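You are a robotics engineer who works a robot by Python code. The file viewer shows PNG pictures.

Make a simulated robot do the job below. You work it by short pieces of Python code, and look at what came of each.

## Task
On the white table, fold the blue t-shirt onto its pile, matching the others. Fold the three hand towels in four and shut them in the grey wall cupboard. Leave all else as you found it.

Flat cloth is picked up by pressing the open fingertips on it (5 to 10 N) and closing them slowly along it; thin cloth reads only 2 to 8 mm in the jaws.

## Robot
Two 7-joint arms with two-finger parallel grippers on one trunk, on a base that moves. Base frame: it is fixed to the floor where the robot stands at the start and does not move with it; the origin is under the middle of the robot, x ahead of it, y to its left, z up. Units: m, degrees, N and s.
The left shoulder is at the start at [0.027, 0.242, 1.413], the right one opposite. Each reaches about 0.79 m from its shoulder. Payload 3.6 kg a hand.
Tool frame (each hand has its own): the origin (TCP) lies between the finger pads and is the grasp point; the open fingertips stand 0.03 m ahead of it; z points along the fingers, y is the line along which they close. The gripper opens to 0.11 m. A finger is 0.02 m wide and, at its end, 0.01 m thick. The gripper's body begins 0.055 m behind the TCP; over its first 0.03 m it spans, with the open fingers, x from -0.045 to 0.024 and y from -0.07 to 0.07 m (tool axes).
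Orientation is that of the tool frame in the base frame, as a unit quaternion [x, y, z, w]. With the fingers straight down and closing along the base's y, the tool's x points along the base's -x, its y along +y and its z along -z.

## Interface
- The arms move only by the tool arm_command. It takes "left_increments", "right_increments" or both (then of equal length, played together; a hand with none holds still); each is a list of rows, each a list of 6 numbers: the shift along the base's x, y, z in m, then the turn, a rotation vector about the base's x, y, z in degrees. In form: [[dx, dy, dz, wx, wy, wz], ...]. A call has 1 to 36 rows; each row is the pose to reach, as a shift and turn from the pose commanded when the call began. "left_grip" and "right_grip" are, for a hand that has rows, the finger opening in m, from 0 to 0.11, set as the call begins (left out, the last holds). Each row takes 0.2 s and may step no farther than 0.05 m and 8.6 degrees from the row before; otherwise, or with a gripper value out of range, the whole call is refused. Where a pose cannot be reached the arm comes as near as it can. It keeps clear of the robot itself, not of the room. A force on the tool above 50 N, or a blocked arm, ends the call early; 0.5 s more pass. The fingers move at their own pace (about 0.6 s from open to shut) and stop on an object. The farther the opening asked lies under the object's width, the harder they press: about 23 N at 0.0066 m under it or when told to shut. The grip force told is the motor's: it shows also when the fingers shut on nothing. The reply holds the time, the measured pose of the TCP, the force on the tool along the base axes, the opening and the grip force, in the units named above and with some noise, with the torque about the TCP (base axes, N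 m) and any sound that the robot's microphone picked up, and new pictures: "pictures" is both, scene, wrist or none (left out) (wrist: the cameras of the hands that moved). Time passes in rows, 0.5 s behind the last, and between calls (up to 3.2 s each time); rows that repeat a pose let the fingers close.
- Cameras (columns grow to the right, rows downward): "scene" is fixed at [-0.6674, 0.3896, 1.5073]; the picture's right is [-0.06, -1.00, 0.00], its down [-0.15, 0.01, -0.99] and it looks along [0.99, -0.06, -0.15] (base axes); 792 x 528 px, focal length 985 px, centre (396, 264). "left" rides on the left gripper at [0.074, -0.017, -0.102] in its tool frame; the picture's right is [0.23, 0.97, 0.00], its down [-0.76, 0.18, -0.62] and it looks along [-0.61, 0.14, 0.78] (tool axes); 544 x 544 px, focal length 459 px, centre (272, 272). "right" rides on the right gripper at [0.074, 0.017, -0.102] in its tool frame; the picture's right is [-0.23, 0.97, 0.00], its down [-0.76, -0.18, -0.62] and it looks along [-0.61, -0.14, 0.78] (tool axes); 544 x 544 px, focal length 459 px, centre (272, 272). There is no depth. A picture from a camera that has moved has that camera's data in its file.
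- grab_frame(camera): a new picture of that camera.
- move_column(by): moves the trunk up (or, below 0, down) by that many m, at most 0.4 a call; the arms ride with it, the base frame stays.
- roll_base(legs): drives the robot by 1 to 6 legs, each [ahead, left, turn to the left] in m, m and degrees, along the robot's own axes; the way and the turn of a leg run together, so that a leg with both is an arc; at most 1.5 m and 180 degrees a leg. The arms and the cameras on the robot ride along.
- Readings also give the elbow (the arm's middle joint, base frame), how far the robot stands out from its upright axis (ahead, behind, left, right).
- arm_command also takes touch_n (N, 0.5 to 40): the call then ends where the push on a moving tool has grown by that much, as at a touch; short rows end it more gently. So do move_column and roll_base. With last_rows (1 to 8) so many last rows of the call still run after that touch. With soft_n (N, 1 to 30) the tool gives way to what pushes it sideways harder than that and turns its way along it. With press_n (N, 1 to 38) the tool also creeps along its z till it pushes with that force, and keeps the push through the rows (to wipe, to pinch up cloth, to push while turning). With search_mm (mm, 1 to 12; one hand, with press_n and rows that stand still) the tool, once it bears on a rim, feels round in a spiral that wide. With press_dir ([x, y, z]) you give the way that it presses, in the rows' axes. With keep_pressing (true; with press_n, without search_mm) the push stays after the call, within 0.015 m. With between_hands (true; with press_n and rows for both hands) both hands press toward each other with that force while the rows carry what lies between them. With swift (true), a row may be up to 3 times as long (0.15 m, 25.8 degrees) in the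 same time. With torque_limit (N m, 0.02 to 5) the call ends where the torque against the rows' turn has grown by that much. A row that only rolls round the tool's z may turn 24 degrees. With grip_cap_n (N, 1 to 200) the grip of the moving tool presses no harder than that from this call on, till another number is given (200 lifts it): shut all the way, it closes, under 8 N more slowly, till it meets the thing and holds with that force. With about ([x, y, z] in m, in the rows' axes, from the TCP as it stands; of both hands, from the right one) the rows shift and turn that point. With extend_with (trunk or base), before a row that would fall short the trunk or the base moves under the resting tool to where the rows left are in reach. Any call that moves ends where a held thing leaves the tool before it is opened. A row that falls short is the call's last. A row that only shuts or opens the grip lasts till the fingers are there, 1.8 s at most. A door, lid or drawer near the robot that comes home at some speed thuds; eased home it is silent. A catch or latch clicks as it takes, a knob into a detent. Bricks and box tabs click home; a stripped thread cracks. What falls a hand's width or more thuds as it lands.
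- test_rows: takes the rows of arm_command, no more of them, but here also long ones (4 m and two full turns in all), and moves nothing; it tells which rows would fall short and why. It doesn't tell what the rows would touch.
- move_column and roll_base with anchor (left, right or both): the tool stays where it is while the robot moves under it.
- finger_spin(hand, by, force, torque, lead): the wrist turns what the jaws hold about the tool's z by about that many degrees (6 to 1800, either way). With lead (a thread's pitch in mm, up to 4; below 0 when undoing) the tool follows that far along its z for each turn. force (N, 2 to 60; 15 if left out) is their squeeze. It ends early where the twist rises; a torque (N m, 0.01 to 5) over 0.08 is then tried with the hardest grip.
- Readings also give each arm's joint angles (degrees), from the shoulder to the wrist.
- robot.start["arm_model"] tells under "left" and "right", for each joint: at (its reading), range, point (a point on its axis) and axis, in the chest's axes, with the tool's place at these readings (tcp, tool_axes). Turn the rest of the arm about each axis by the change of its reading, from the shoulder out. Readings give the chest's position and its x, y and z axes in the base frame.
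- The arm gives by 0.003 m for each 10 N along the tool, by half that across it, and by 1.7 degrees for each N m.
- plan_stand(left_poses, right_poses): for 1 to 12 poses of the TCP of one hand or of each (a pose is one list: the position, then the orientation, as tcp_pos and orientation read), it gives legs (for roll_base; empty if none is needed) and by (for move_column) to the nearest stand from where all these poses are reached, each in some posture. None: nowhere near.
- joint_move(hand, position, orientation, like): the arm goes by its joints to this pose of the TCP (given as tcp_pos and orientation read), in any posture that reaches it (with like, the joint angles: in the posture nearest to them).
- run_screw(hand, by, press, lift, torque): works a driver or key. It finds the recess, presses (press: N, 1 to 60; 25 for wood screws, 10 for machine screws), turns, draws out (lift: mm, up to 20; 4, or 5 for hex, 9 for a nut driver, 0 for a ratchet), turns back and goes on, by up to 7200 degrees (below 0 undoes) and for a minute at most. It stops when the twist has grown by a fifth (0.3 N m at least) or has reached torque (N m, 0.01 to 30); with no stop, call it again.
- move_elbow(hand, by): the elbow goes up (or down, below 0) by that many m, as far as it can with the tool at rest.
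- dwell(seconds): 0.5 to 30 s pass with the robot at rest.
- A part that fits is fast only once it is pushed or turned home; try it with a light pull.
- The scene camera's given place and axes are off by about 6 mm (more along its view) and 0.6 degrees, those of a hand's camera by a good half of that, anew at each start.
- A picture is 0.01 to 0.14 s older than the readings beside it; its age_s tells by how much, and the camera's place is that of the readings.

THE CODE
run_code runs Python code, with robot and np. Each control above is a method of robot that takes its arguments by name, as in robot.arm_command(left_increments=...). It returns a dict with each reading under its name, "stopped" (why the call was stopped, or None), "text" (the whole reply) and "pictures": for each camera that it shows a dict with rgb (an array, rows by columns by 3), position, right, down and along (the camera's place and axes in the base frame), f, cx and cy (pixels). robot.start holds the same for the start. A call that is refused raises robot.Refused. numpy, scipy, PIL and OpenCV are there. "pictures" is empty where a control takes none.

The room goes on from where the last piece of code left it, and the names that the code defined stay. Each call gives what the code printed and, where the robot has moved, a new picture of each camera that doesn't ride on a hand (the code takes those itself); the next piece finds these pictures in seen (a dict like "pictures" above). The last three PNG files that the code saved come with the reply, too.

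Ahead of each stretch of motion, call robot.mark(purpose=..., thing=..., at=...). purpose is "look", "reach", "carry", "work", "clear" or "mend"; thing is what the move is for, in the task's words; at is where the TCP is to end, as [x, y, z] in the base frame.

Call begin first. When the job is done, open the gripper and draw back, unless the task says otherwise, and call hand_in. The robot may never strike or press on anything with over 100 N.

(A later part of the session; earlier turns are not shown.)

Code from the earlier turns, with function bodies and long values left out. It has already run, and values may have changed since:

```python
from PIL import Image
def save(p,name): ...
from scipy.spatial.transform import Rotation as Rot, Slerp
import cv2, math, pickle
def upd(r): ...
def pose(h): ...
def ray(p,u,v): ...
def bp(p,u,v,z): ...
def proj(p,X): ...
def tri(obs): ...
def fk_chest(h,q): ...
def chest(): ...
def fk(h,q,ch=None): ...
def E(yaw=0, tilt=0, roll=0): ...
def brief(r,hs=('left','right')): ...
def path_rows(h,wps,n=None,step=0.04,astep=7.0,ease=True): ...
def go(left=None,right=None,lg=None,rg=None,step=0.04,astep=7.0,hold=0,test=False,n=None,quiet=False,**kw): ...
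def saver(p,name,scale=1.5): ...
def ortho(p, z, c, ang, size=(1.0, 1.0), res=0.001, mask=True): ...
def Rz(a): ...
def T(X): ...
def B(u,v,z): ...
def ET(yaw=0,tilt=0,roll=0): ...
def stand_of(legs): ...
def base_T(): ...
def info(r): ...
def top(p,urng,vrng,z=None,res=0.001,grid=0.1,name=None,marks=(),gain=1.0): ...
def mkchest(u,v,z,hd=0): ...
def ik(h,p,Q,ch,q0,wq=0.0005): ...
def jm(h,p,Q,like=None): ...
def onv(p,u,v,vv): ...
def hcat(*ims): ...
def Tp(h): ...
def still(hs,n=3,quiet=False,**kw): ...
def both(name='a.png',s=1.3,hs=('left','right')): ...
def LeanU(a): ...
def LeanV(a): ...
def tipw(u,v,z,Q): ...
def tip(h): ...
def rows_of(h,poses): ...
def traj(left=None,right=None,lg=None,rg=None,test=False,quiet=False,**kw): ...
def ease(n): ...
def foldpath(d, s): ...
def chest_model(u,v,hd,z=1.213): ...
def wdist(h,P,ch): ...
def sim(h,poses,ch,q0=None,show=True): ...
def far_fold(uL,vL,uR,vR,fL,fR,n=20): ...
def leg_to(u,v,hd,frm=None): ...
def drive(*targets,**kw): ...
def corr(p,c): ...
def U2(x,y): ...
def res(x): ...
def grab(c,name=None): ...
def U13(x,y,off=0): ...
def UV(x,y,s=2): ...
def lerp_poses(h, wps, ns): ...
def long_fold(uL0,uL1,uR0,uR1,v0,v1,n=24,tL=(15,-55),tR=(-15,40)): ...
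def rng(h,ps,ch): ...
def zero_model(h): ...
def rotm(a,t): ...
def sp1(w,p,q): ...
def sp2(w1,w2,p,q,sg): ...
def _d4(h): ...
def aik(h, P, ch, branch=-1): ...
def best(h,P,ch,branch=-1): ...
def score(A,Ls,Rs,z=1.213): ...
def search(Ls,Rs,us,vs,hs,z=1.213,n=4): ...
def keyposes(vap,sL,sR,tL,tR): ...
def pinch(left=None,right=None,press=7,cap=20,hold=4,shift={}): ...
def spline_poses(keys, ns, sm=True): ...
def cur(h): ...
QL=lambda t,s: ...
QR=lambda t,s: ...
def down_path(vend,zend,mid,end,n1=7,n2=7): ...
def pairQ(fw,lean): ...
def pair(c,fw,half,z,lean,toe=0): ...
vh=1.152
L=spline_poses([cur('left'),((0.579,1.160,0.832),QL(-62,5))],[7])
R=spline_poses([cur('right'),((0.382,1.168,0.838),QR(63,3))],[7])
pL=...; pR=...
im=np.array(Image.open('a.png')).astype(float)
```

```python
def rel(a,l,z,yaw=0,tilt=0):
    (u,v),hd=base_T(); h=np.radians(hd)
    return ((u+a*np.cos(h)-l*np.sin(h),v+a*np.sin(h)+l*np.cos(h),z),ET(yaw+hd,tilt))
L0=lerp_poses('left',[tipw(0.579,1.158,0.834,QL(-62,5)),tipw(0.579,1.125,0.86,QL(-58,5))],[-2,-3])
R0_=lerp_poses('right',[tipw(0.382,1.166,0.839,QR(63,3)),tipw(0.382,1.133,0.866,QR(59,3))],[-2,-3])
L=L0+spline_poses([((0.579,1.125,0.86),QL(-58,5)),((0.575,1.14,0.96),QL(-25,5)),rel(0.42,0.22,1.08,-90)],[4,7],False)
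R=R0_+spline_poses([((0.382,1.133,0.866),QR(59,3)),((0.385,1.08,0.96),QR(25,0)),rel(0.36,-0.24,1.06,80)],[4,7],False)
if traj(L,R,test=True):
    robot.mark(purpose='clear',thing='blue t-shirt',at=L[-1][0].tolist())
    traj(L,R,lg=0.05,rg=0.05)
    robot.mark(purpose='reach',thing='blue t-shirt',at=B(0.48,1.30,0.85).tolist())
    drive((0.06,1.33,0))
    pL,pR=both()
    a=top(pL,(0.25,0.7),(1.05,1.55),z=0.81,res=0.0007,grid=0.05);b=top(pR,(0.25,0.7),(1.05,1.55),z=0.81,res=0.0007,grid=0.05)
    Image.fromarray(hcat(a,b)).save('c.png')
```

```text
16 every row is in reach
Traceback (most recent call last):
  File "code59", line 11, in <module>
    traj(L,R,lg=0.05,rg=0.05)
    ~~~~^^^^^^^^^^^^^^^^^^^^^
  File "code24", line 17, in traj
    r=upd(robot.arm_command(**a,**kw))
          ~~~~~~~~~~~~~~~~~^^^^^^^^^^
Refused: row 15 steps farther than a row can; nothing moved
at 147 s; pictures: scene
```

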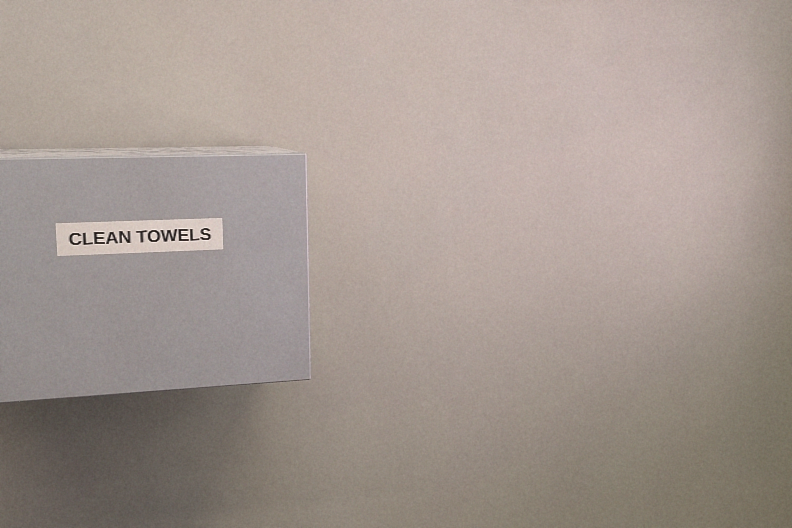

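```python
def densify(W,smax=0.047,amax=8.2):
    hs=list(W); prev={h:pose(h) for h in hs}; out={h:[] for h in hs}
    for i in range(len(W[hs[0]])):
        k=1
        for h in hs:
            p,Q=W[h][i]; k=max(k,math.ceil(np.linalg.norm(p-prev[h][0])/smax),math.ceil(np.degrees((Q*prev[h][1].inv()).magnitude())/amax))
        for h in hs:
            p,Q=W[h][i]; sl=Slerp([0,1],Rot.concatenate([prev[h][1],Q]))
            for j in range(1,k+1): out[h].append((prev[h][0]+(p-prev[h][0])*j/k,sl(j/k)))
            prev[h]=(p,Q)
    return out
def traj(left=None,right=None,lg=None,rg=None,test=False,quiet=False,**kw):
    W={h:w for h,w in(('left',left),('right',right)) if w is not None}
    if not kw.get('swift'): W=densify(W)
    a={h+'_increments':rows_of(h,w) for h,w in W.items()}
    if test:
        t=robot.test_rows(**a)['text']; print(len(list(a.values())[0]),t); return 'every row' in t
    if lg is not None: a['left_grip']=lg
    if rg is not None: a['right_grip']=rg
    r=upd(robot.arm_command(**a,**kw))
    if not quiet or r.get('stopped'): brief(r,list(W))
    return r
if traj(L,R,test=True):
    robot.mark(purpose='clear',thing='blue t-shirt',at=L[-1][0].tolist())
    traj(L,R,lg=0.05,rg=0.05)
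    robot.mark(purpose='reach',thing='blue t-shirt',at=B(0.48,1.30,0.85).tolist())
    drive((0.06,1.33,0))
    pL,pR=both()
    a=top(pL,(0.25,0.7),(1.05,1.55),z=0.81,res=0.0007,grid=0.05);b=top(pR,(0.25,0.7),(1.05,1.55),z=0.81,res=0.0007,grid=0.05)
    Image.fromarray(hcat(a,b)).save('c.png')
```

```text
23 every row is in reach
t 152.5 stopped: None
  left [0.3043, 1.2921, 1.1098] [0.758, 0.652, 0.001, -0.003] F [-0.2, 0.1, 0.0] w 0.0499 0.0 q [108.7, 51.7, -87.0, 116.0, 143.4, -121.1, 16.9] el [0.1989, 1.5571, 1.256]
  right [0.1755, 0.8459, 1.0892] [-0.586, 0.81, 0.002, 0.003] F [0.2, -0.2, 0.3] w 0.0502 0.0 q [105.7, 60.8, -85.0, 131.0, 141.6, -118.6, 30.8] el [0.0168, 0.6052, 1.2409]
  ! left joints allow a turn about the tool's z of: [220.0, -190.0]
  ! right joints allow a turn about the tool's z of: [170.0, -230.0]
t 154.4 stopped: None
  left [0.1649, 1.6125, 1.1095] [0.634, 0.773, 0.0, -0.004] F [-0.1, 0.0, -0.2] w 0.0499 0.1 q [108.7, 51.6, -87.1, 116.0, 143.4, -121.1, 17.0] el [-0.0249, 1.8258, 1.256]
  right [0.1948, 1.149, 1.0893] [0.717, -0.697, -0.002, -0.002] F [0.0, -0.1, -0.1] w 0.0502 0.1 q [105.9, 60.7, -85.1, 131.0, 141.8, -118.8, 31.0] el [0.1269, 0.8701, 1.2411]
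base (array([0.061, 1.327]), -0.1) stands out [0.48, 0.28, 0.53, 0.56]
at 154 s; pictures: scene, a.png, c.png
```

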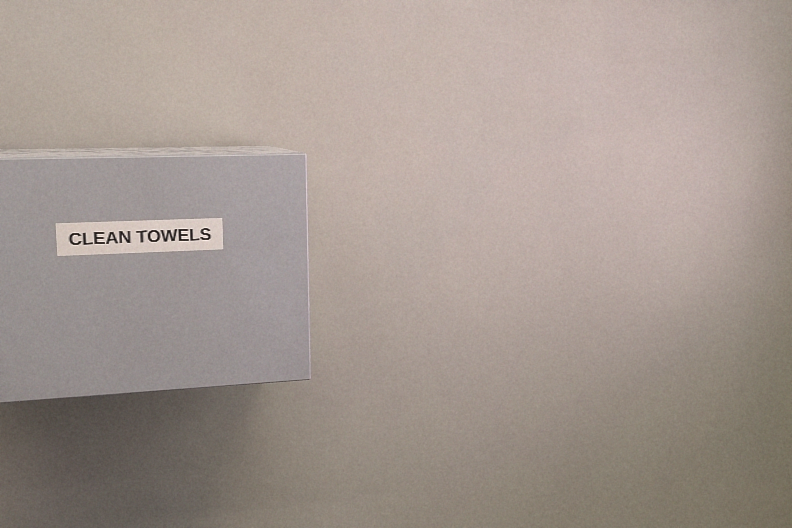

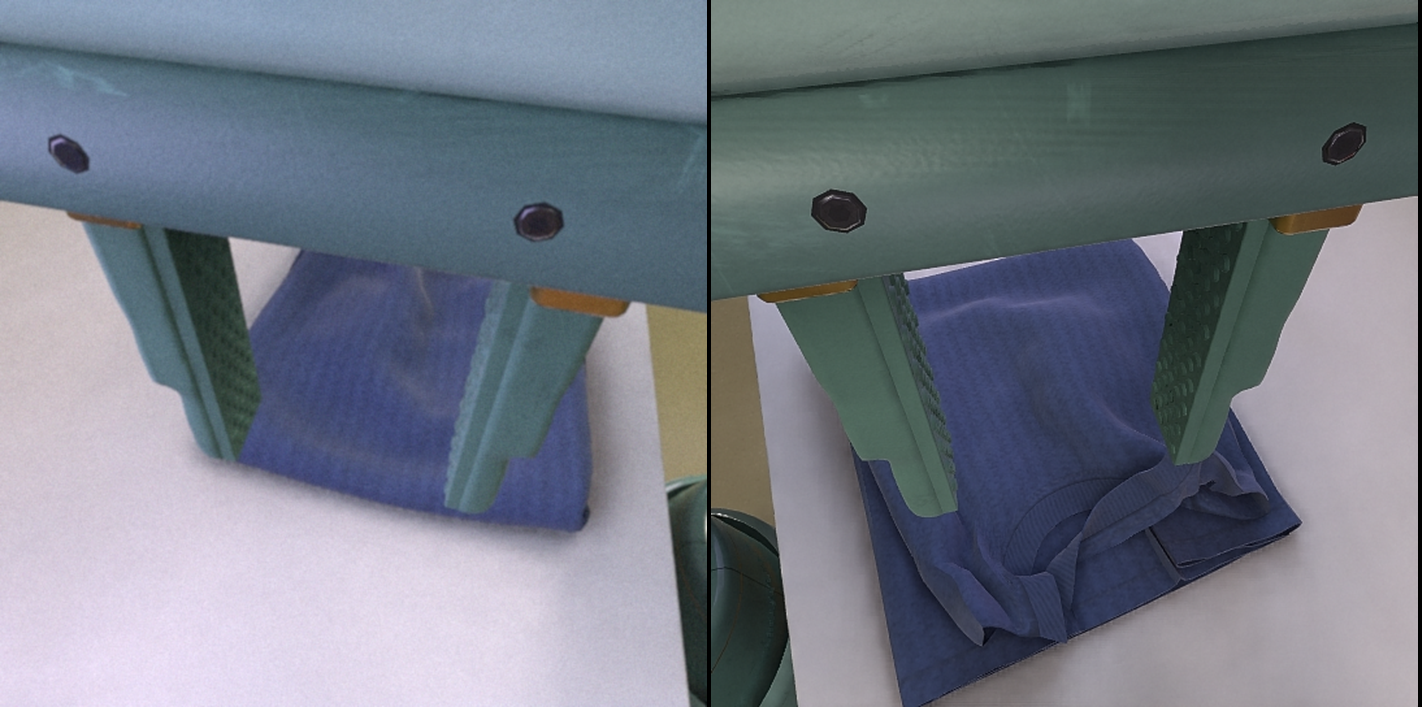

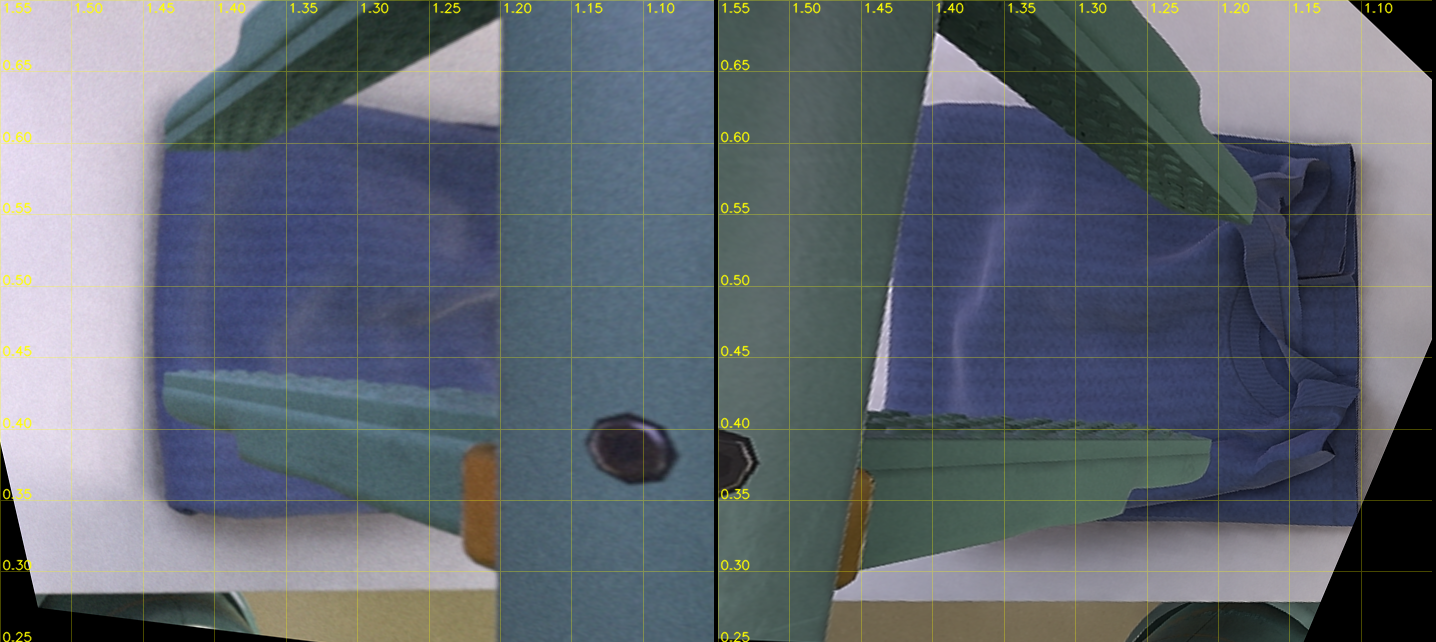

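```python
def zoom(p,name,s=2,gam=0.75,crop=None):
    im=np.array(Image.fromarray(p['rgb']).rotate(180).resize((544*s,)*2,Image.LANCZOS)).astype(float)
    im=np.clip(255*(im/255)**gam,0,255).astype(np.uint8); Image.fromarray(im).save(name)
pR1=pR
robot.mark(purpose='mend',thing='blue t-shirt',at=B(0.53,1.2,0.85).tolist())
go(right=[tipw(0.50,1.125,0.90,ET(100))],rg=0.11)
pR=grab('right'); zoom(pR,'a.png'); zoom(pR1,'b.png')
```

```text
t 156.1 stopped: None
  right [0.2673, 1.202, 0.9297] [0.827, -0.563, -0.002, 0.002] F [0.0, 0.1, 0.3] w 0.1096 0.0 q [78.4, 46.1, -83.5, 110.4, 109.5, -106.6, -2.6] el [0.1661, 0.9321, 1.1381]
  ! right joints allow a turn about the tool's z of: [180.0, -190.0]
at 156 s; pictures: scene, a.png, b.png
```

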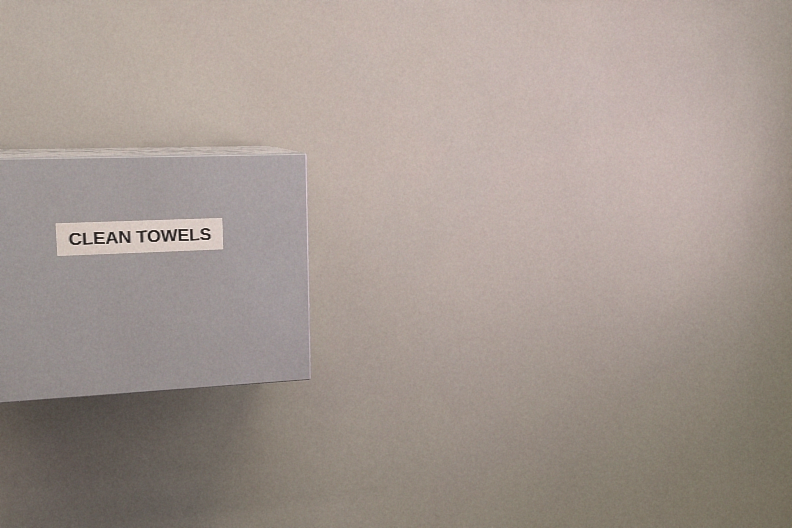

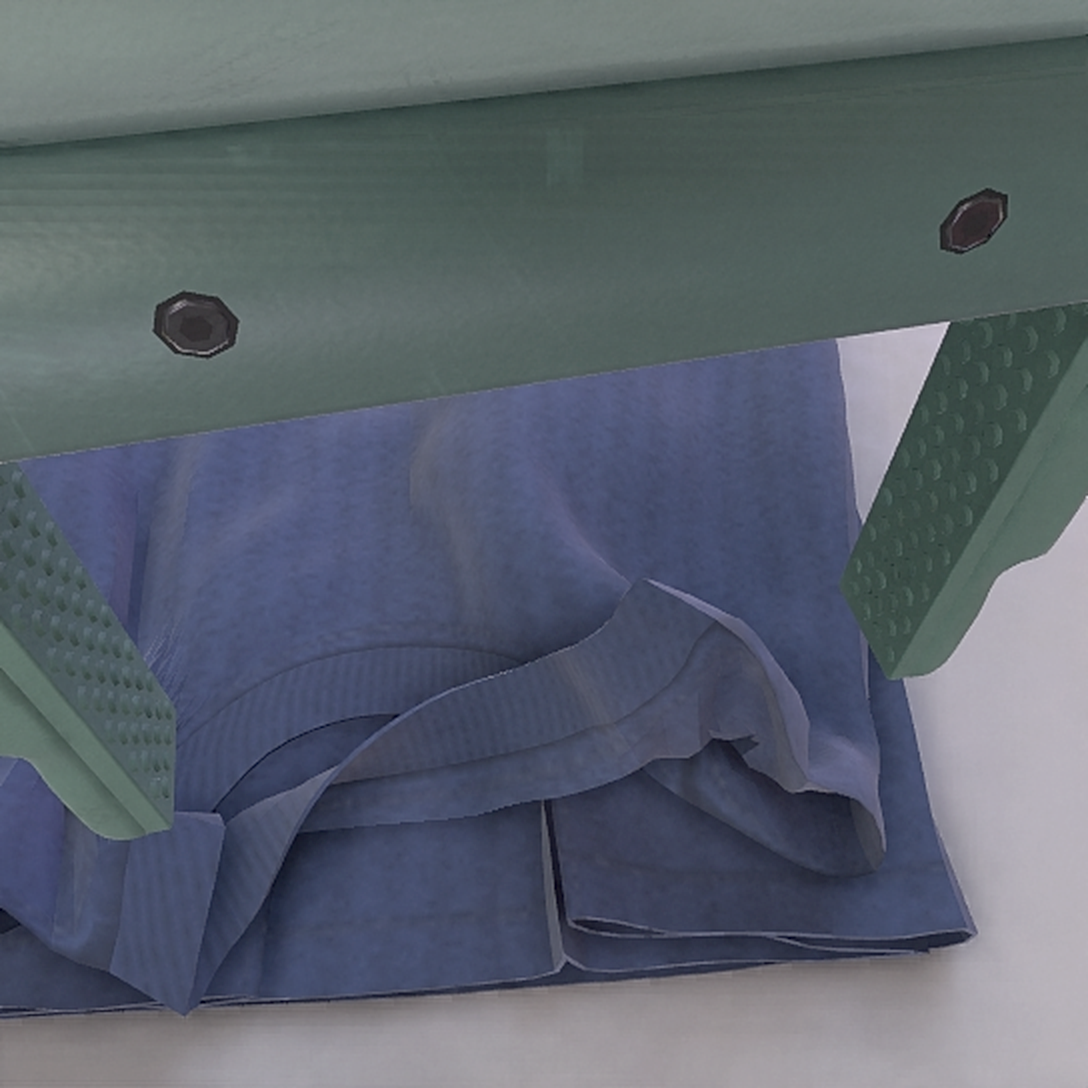

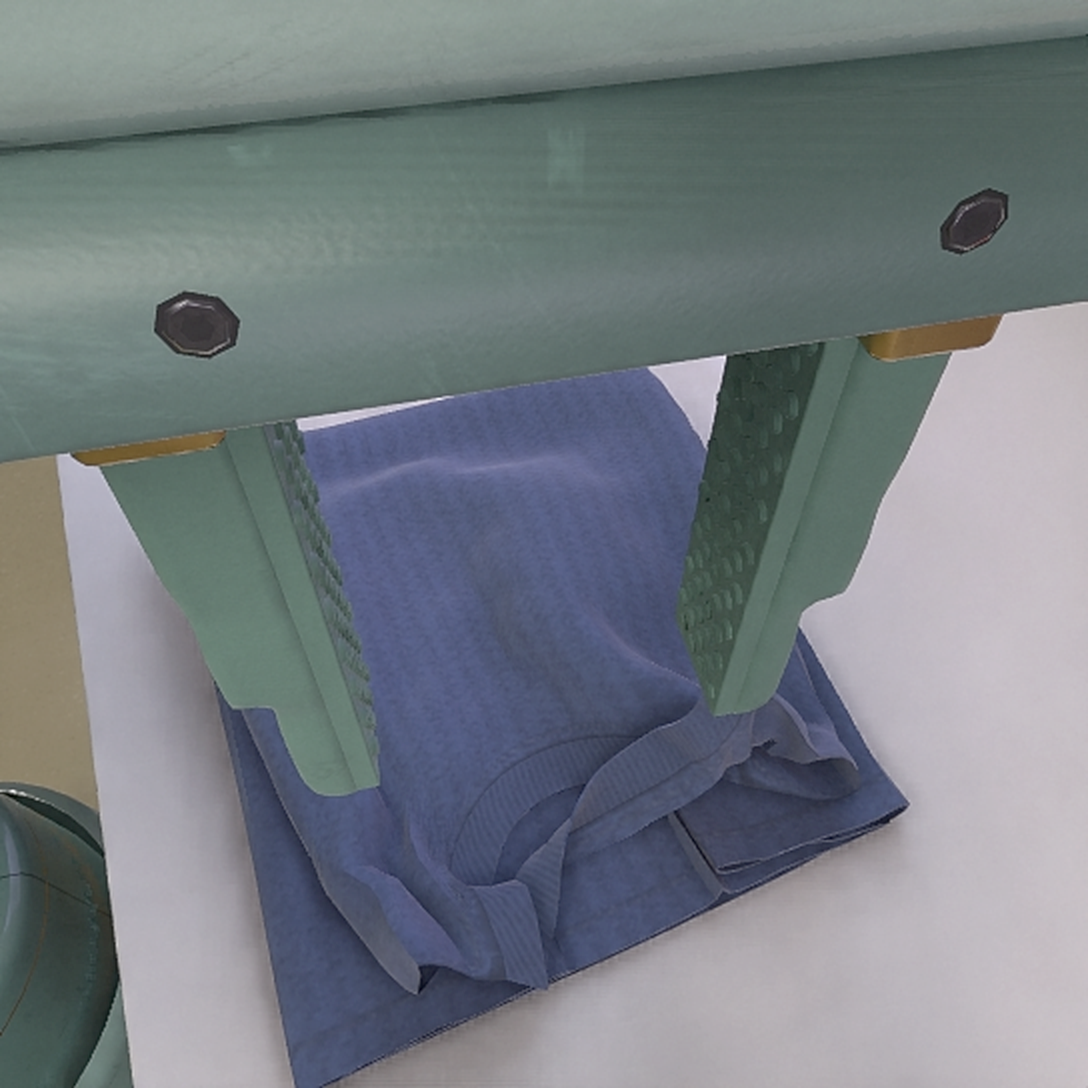

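```python
def tri2(pa,a,pb,b,s=2):
    X,e=tri([(pa,*UV(*a,s)),(pb,*UV(*b,s))]); return T(X),e
for n,a,b in (('neartip',(187,1015),(546,990)),('hemcorner',(975,935),(908,803)),('notch',(752,737),(773,741)),('rib',(397,716),(584,788)),('flap',(568,920),(720,866)),('corner',(884,862),(858,790)),('ribedge',(225,818),(523,882)),('rib2',(523,662),(635,737))):
    print(n,*tri2(pR,a,pR1,b))
for z in (0.825,0.835,0.845,0.855): print(z,T(bp(pR,*UV(642,578),z)),proj(pR1,bp(pR,*UV(642,578),z))[0]*-2+1087)
```

```text
neartip [0.426 1.1   0.818] [[0.2, -1.5], [0.3, 0.8]]
hemcorner [0.593 1.106 0.821] [[-0.0, -0.4], [0.0, 0.2]]
notch [0.55  1.147 0.835] [[0.5, -1.0], [-0.1, 0.7]]
rib [0.469 1.16  0.832] [[-0.2, 0.7], [-0.0, -0.4]]
flap [0.506 1.112 0.826] [[0.0, -0.5], [0.1, 0.3]]
corner [0.573 1.117 0.832] [[1.4, -4.0], [-0.1, 2.3]]
ribedge [0.432 1.135 0.832] [[0.6, -2.1], [0.2, 1.3]]
rib2 [0.499 1.173 0.831] [[0.2, -0.4], [-0.0, 0.3]]
0.825 [0.533 1.202 0.825] [672.104 663.584]
0.835 [0.531 1.195 0.835] [678.919 666.067]
0.845 [0.529 1.187 0.845] [686.161 668.705]
0.855 [0.527 1.18  0.855] [693.873 671.515]
at 156 s; pictures: none, as the robot has not moved
```

```python
R=lerp_poses('right',[tipw(0.532,1.23,0.885,ET(90)),tipw(0.532,1.232,0.829,ET(90)),tipw(0.534,1.15,0.826,ET(90)),tipw(0.536,1.085,0.820,ET(90)),tipw(0.52,1.075,0.86,ET(92)),tipw(0.47,1.10,0.99,ET(100))],[4,3,-5,-4,-1,5])
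if traj(None,R,test=True):
    traj(None,R[:16],rg=0.022,quiet=True)
    traj(None,R[16:],rg=0.11)
    pR=grab('right'); zoom(pR,'a.png')
    top(pR,(0.28,0.68),(1.05,1.45),z=0.825,res=0.0006,grid=0.05,name='c.png',gain=1.3)
```

```text
22 every row is in reach
t 162.1 stopped: None
  right [0.2425, 1.1718, 1.0199] [0.825, -0.565, 0.0, -0.004] F [0.0, 0.2, 0.0] w 0.1099 0.0 q [91.1, 54.5, -83.0, 121.3, 125.5, -114.0, 4.1] el [0.1509, 0.896, 1.193]
  ! right joints allow a turn about the tool's z of: [180.0, -200.0]
at 162 s; pictures: scene, a.png, c.png
```

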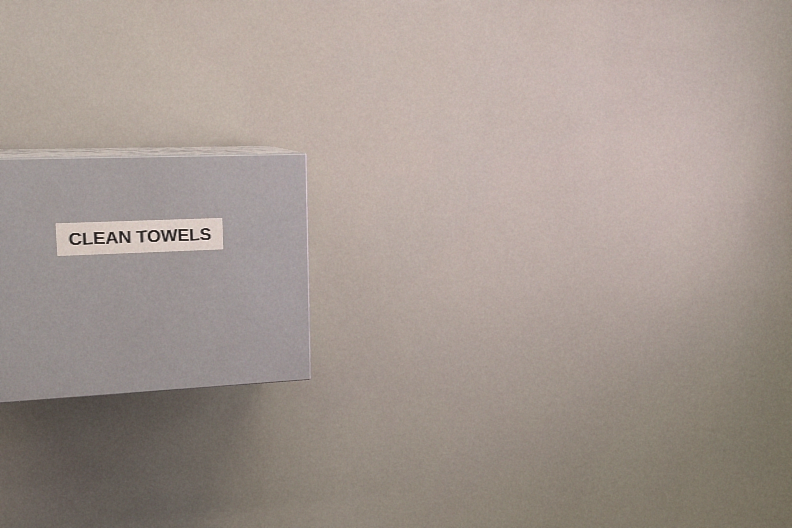

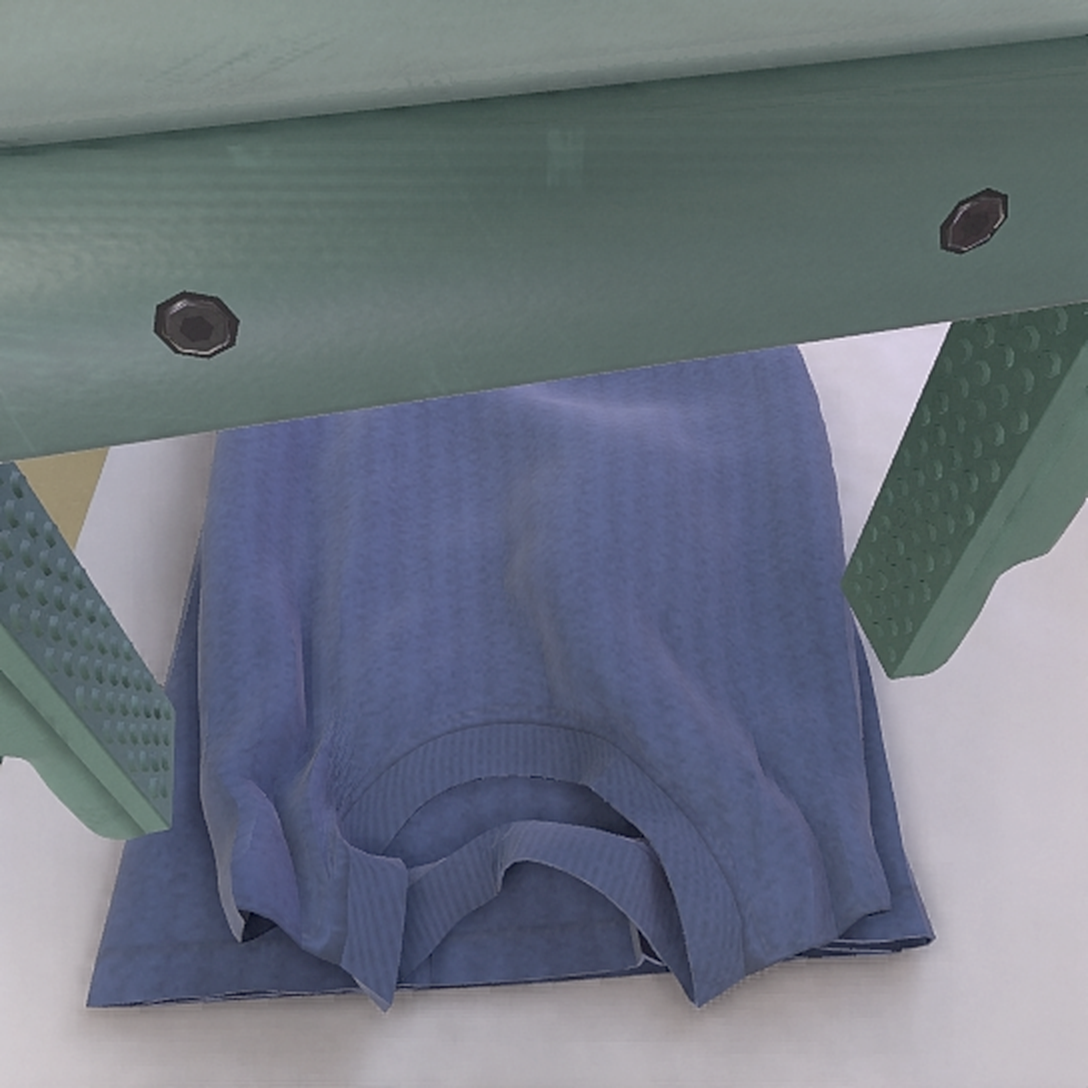

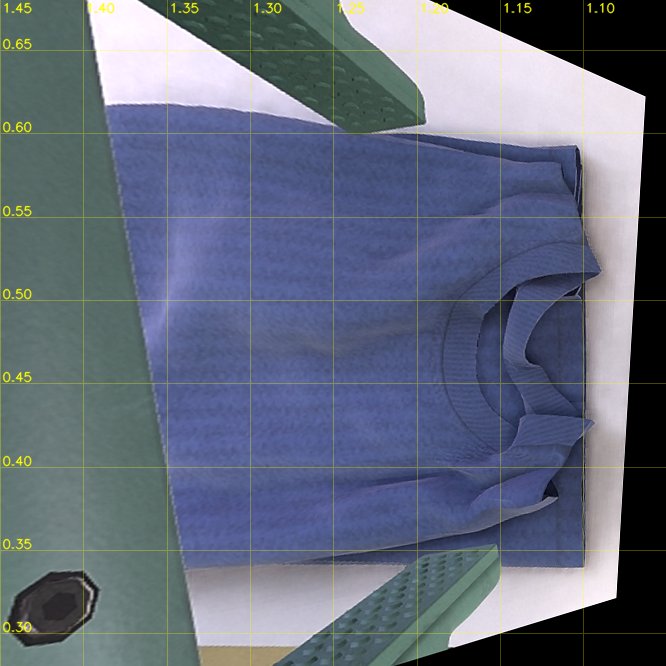

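```python
R=lerp_poses('right',[tipw(0.388,1.130,0.865,ET(92)),tipw(0.388,1.131,0.822,ET(92))],[5,3])
traj(None,R,rg=0.04,quiet=True)
q1=grab('right')
still(['right'],4,right_grip=0.0,grip_cap_n=20)
q2=grab('right')
Image.fromarray(hcat(*[np.array(Image.fromarray(p['rgb']).rotate(180).resize((707,707))) for p in (q1,q2)])).save('a.png')
```

```text
t 166.4 stopped: None
  right [0.1568, 1.1857, 0.8521] [0.785, -0.62, -0.001, 0.003] F [0.1, 0.2, 0.3] w 0.0043 23.0 q [66.7, 51.4, -92.2, 127.4, 89.2, -98.0, 16.4] el [0.1319, 0.9041, 1.1]
  ! right joints allow a turn about the tool's z of: [150.0, -180.0]
at 166 s; pictures: scene, a.png
```

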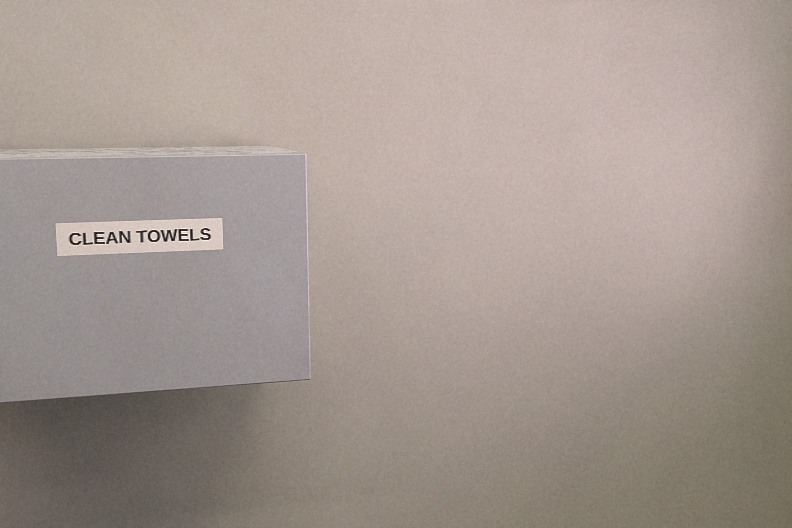

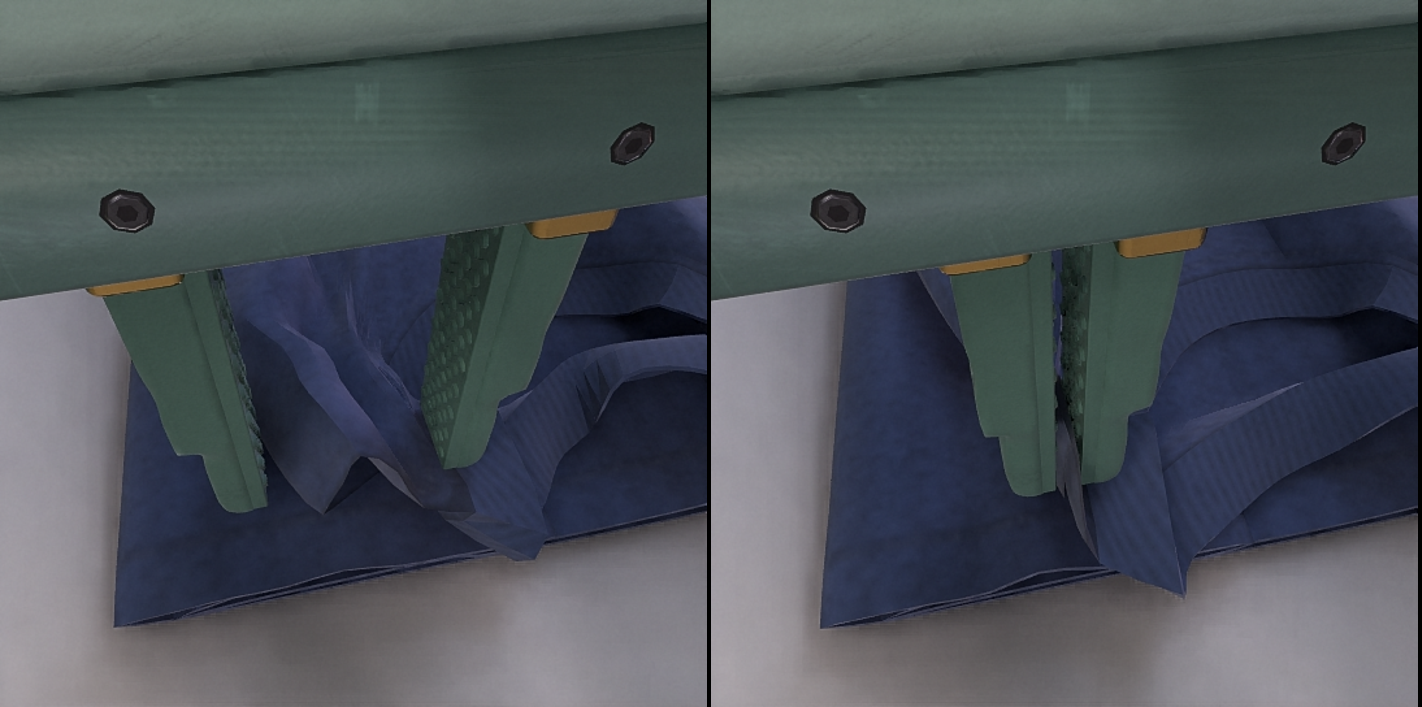

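```python
go(right=[tipw(0.364,1.127,0.825,ET(92))],step=0.01,quiet=True)
R=lerp_poses('right',[tipw(0.364,1.127,0.822,ET(92)),tipw(0.328,1.126,0.818,ET(92)),tipw(0.325,1.126,0.85,ET(92)),tipw(0.42,1.13,0.98,ET(92))],[-1,-4,-1,5])
traj(None,R[:6],rg=0.016,quiet=True)
traj(None,R[6:],rg=0.11,quiet=True)
pR=grab('right'); zoom(pR,'a.png')
top(pR,(0.28,0.68),(1.05,1.45),z=0.825,res=0.0006,grid=0.05,name='c.png',gain=1.3);
```

```text
at 171 s; pictures: scene, a.png, c.png
```

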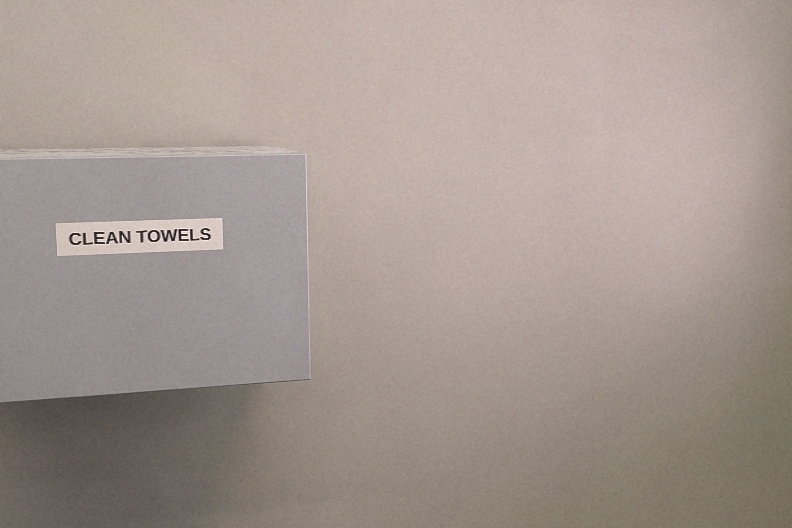

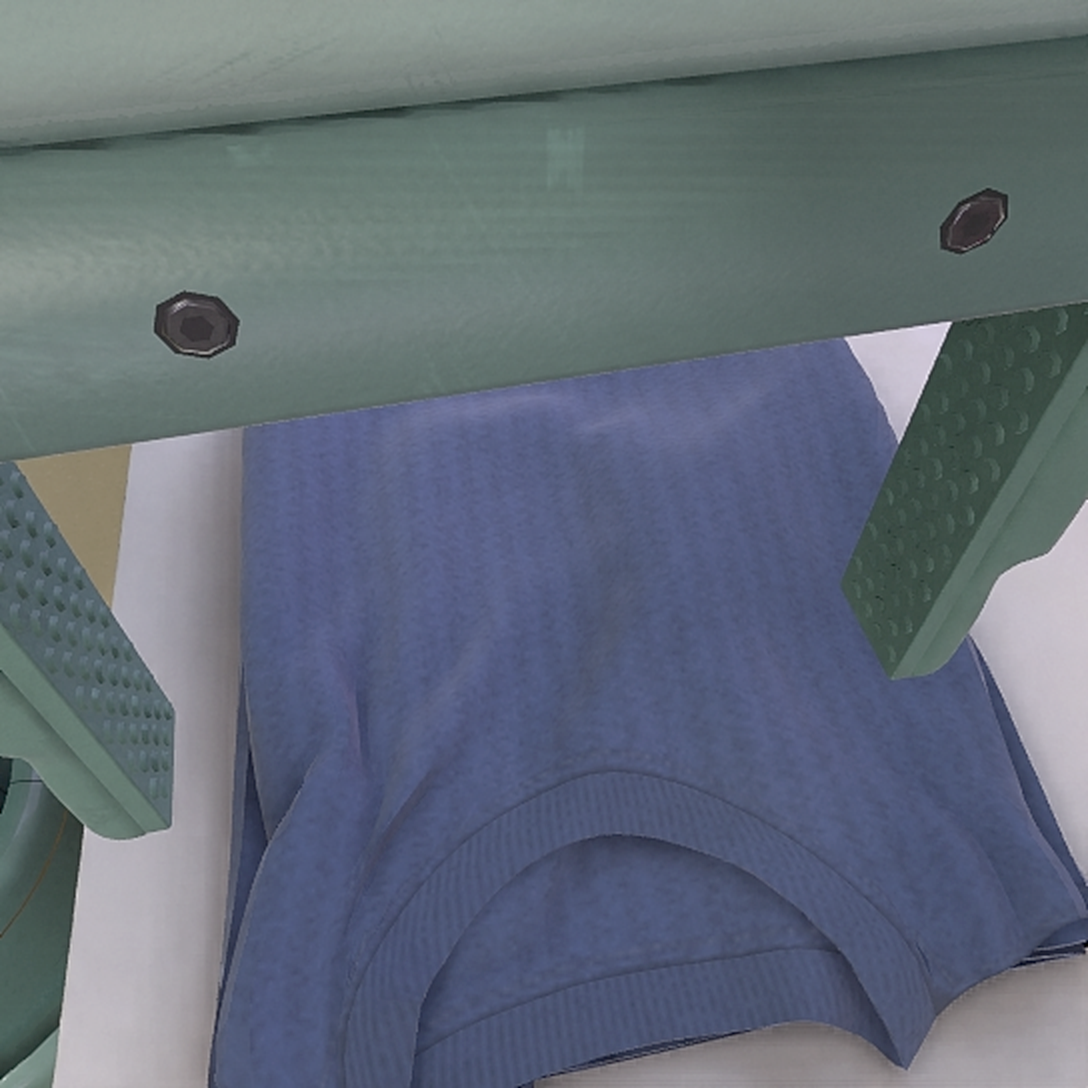

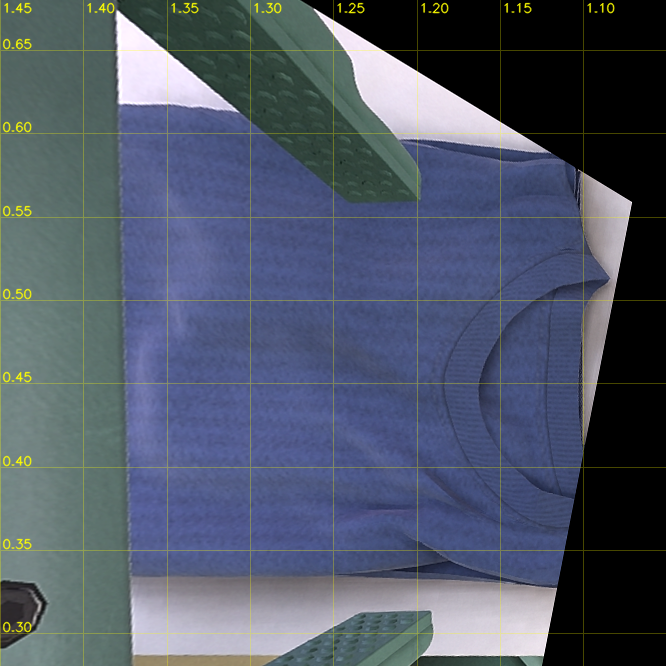

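```python
robot.mark(purpose='work',thing='blue t-shirt',at=B(0.485,1.31,0.84).tolist())
R=lerp_poses('right',[tipw(0.472,1.268,0.86,ET(87)),tipw(0.472,1.268,0.814,ET(87))],[5,4])
traj(None,R,quiet=True)
rows=[[0]*6]*4+[[*(B(0.016,0.045,0)*s),0,0,93*s] for s in ease(15)]
print(robot.test_rows(right_increments=rows)['text'])
r=upd(robot.arm_command(right_increments=rows,press_n=4)); brief(r,['right'])
print(tip('right'))
pL,pR=both()
```

```text
every row is in reach
t 178.2 stopped: None
  right [0.2191, 1.3843, 0.8388] [0.995, 0.102, 0.002, 0.001] F [0.8, 0.0, 3.3] w 0.1099 0.0 q [68.9, 13.3, -88.0, 89.4, 94.5, -103.0, -71.5] el [0.1819, 1.0991, 1.066]
  ! right joints allow a turn about the tool's z of: [240.0, -100.0]
[0.489 1.314 0.809]
at 178 s; pictures: scene, a.png
```

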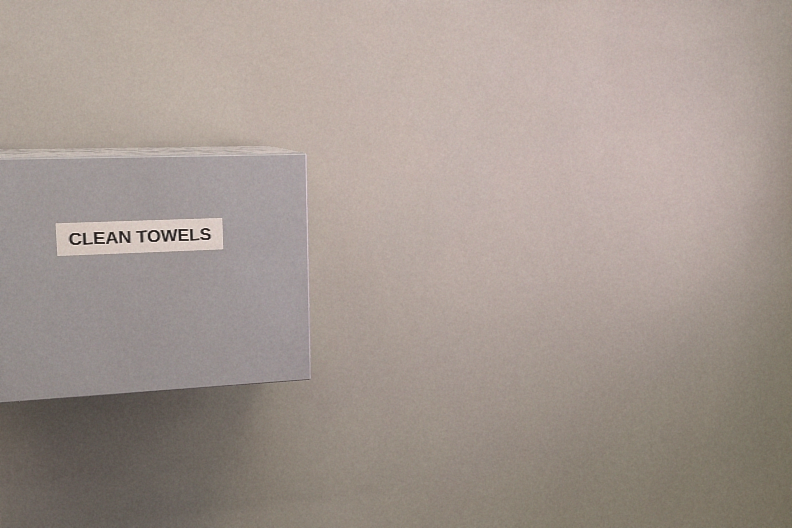

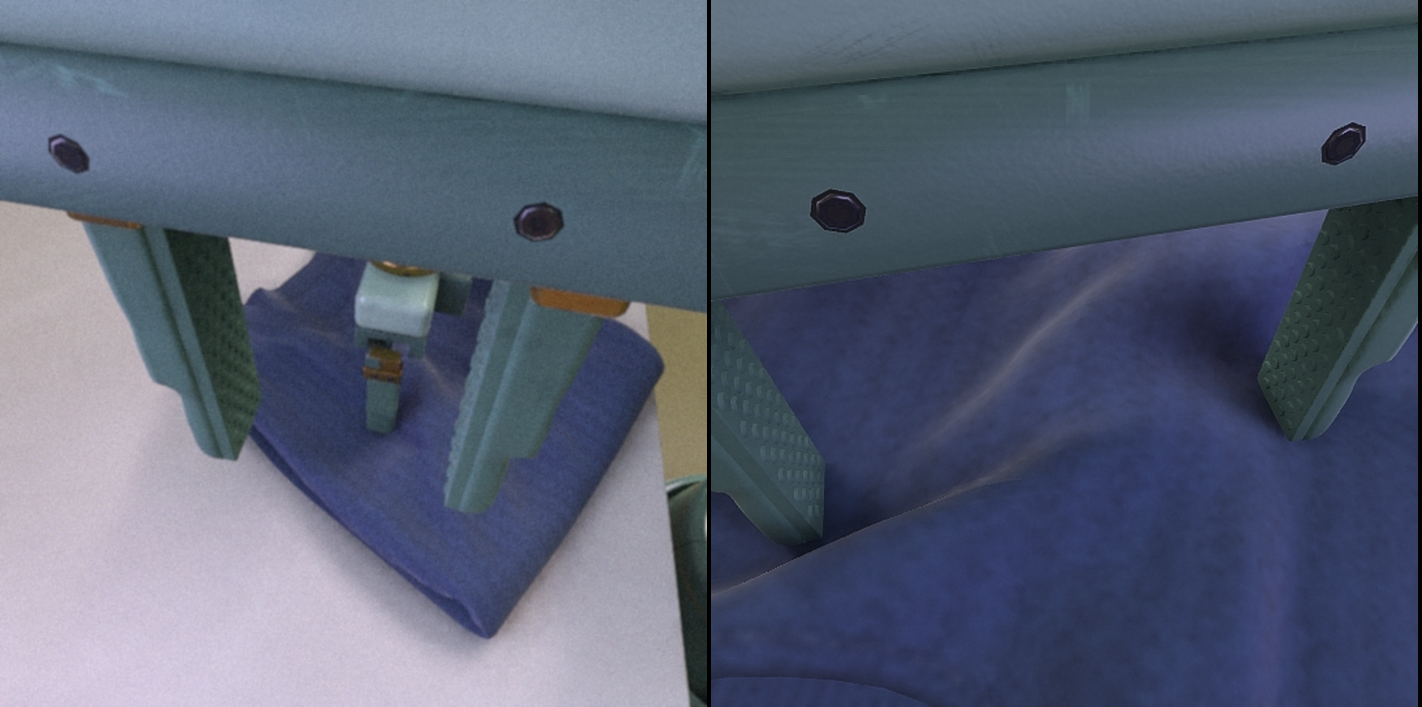

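```python
a_=T(bp(pL,*U13(490,635),0.81)); b_=T(bp(pL,*U13(662,365),0.81)); c_=T(bp(pL,*U13(255,425),0.81))
print(a_,b_,c_,np.degrees(np.arctan2(*(a_-b_)[1::-1])),np.degrees(np.arctan2(*(c_-a_)[1::-1])))
top(pL,(0.22,0.75),(1.1,1.6),z=0.815,res=0.0007,grid=0.05,name='c.png');
```

```text
[0.401 1.513 0.81 ] [0.279 1.272 0.81 ] [0.592 1.402 0.81 ] 63.261365570892316 -30.286125053065767
at 178 s; pictures: c.png
```

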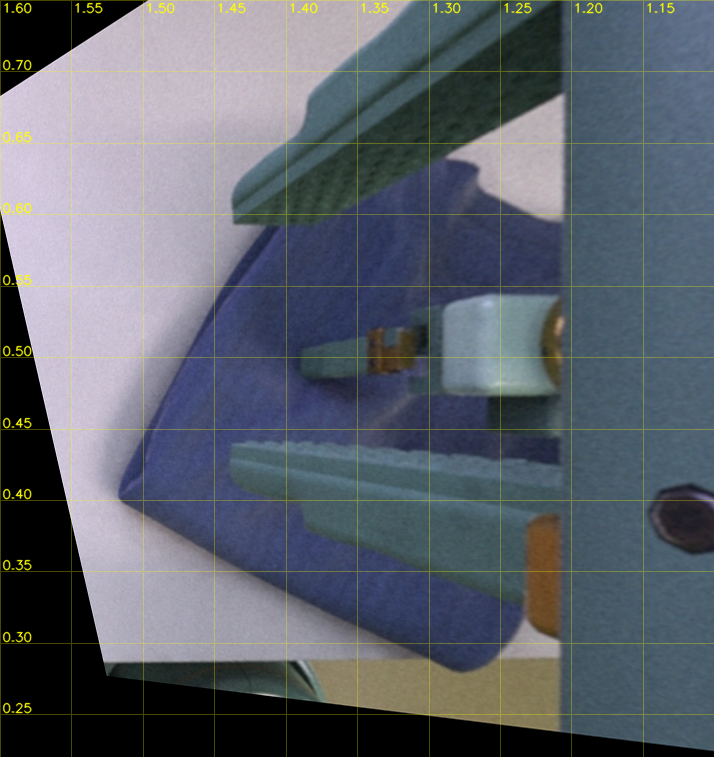

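```python
rows=[[*(B(0.008,0.004,0)*s),0,0,31*s] for s in ease(7)]
r=upd(robot.arm_command(right_increments=rows,press_n=4))
q1=grab('left')
robot.mark(purpose='reach',thing='blue t-shirt',at=B(0.64,1.21,0.84).tolist())
R=spline_poses([cur('right'),((0.50,1.315,0.87),ET(209)),((0.57,1.12,1.05),ET(130))],[3,10])
L=spline_poses([cur('left'),((0.56,1.54,1.06),ET(-120))],[13])
if traj(L,R,test=True):
    traj(L,R,lg=0.11)
    pL,pR=both()
    a=top(pL,(0.25,0.75),(1.1,1.55),z=0.825,res=0.0007,grid=0.05);b=top(pR,(0.25,0.75),(1.1,1.55),z=0.825,res=0.0007,grid=0.05,gain=1.3)
    Image.fromarray(hcat(a,b)).save('c.png')
```

```text
14 every row is in reach
t 183.6 stopped: None
  left [0.2448, 1.6199, 1.0904] [0.813, 0.583, -0.002, -0.001] F [0.5, 0.1, -0.3] w 0.1099 0.0 q [98.3, 41.8, -79.1, 96.7, 137.6, -127.0, -19.6] el [0.022, 1.7952, 1.223]
  right [0.3382, 1.2096, 1.0784] [0.945, -0.327, -0.002, -0.001] F [-0.1, 0.2, 0.5] w 0.1099 0.1 q [104.8, 40.4, -90.5, 93.8, 134.5, -115.2, -38.7] el [0.1891, 0.9621, 1.246]
  ! left joints allow a turn about the tool's z of: [180.0, -230.0]
  ! right joints allow a turn about the tool's z of: [240.0, -160.0]
at 184 s; pictures: scene, a.png, c.png
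```

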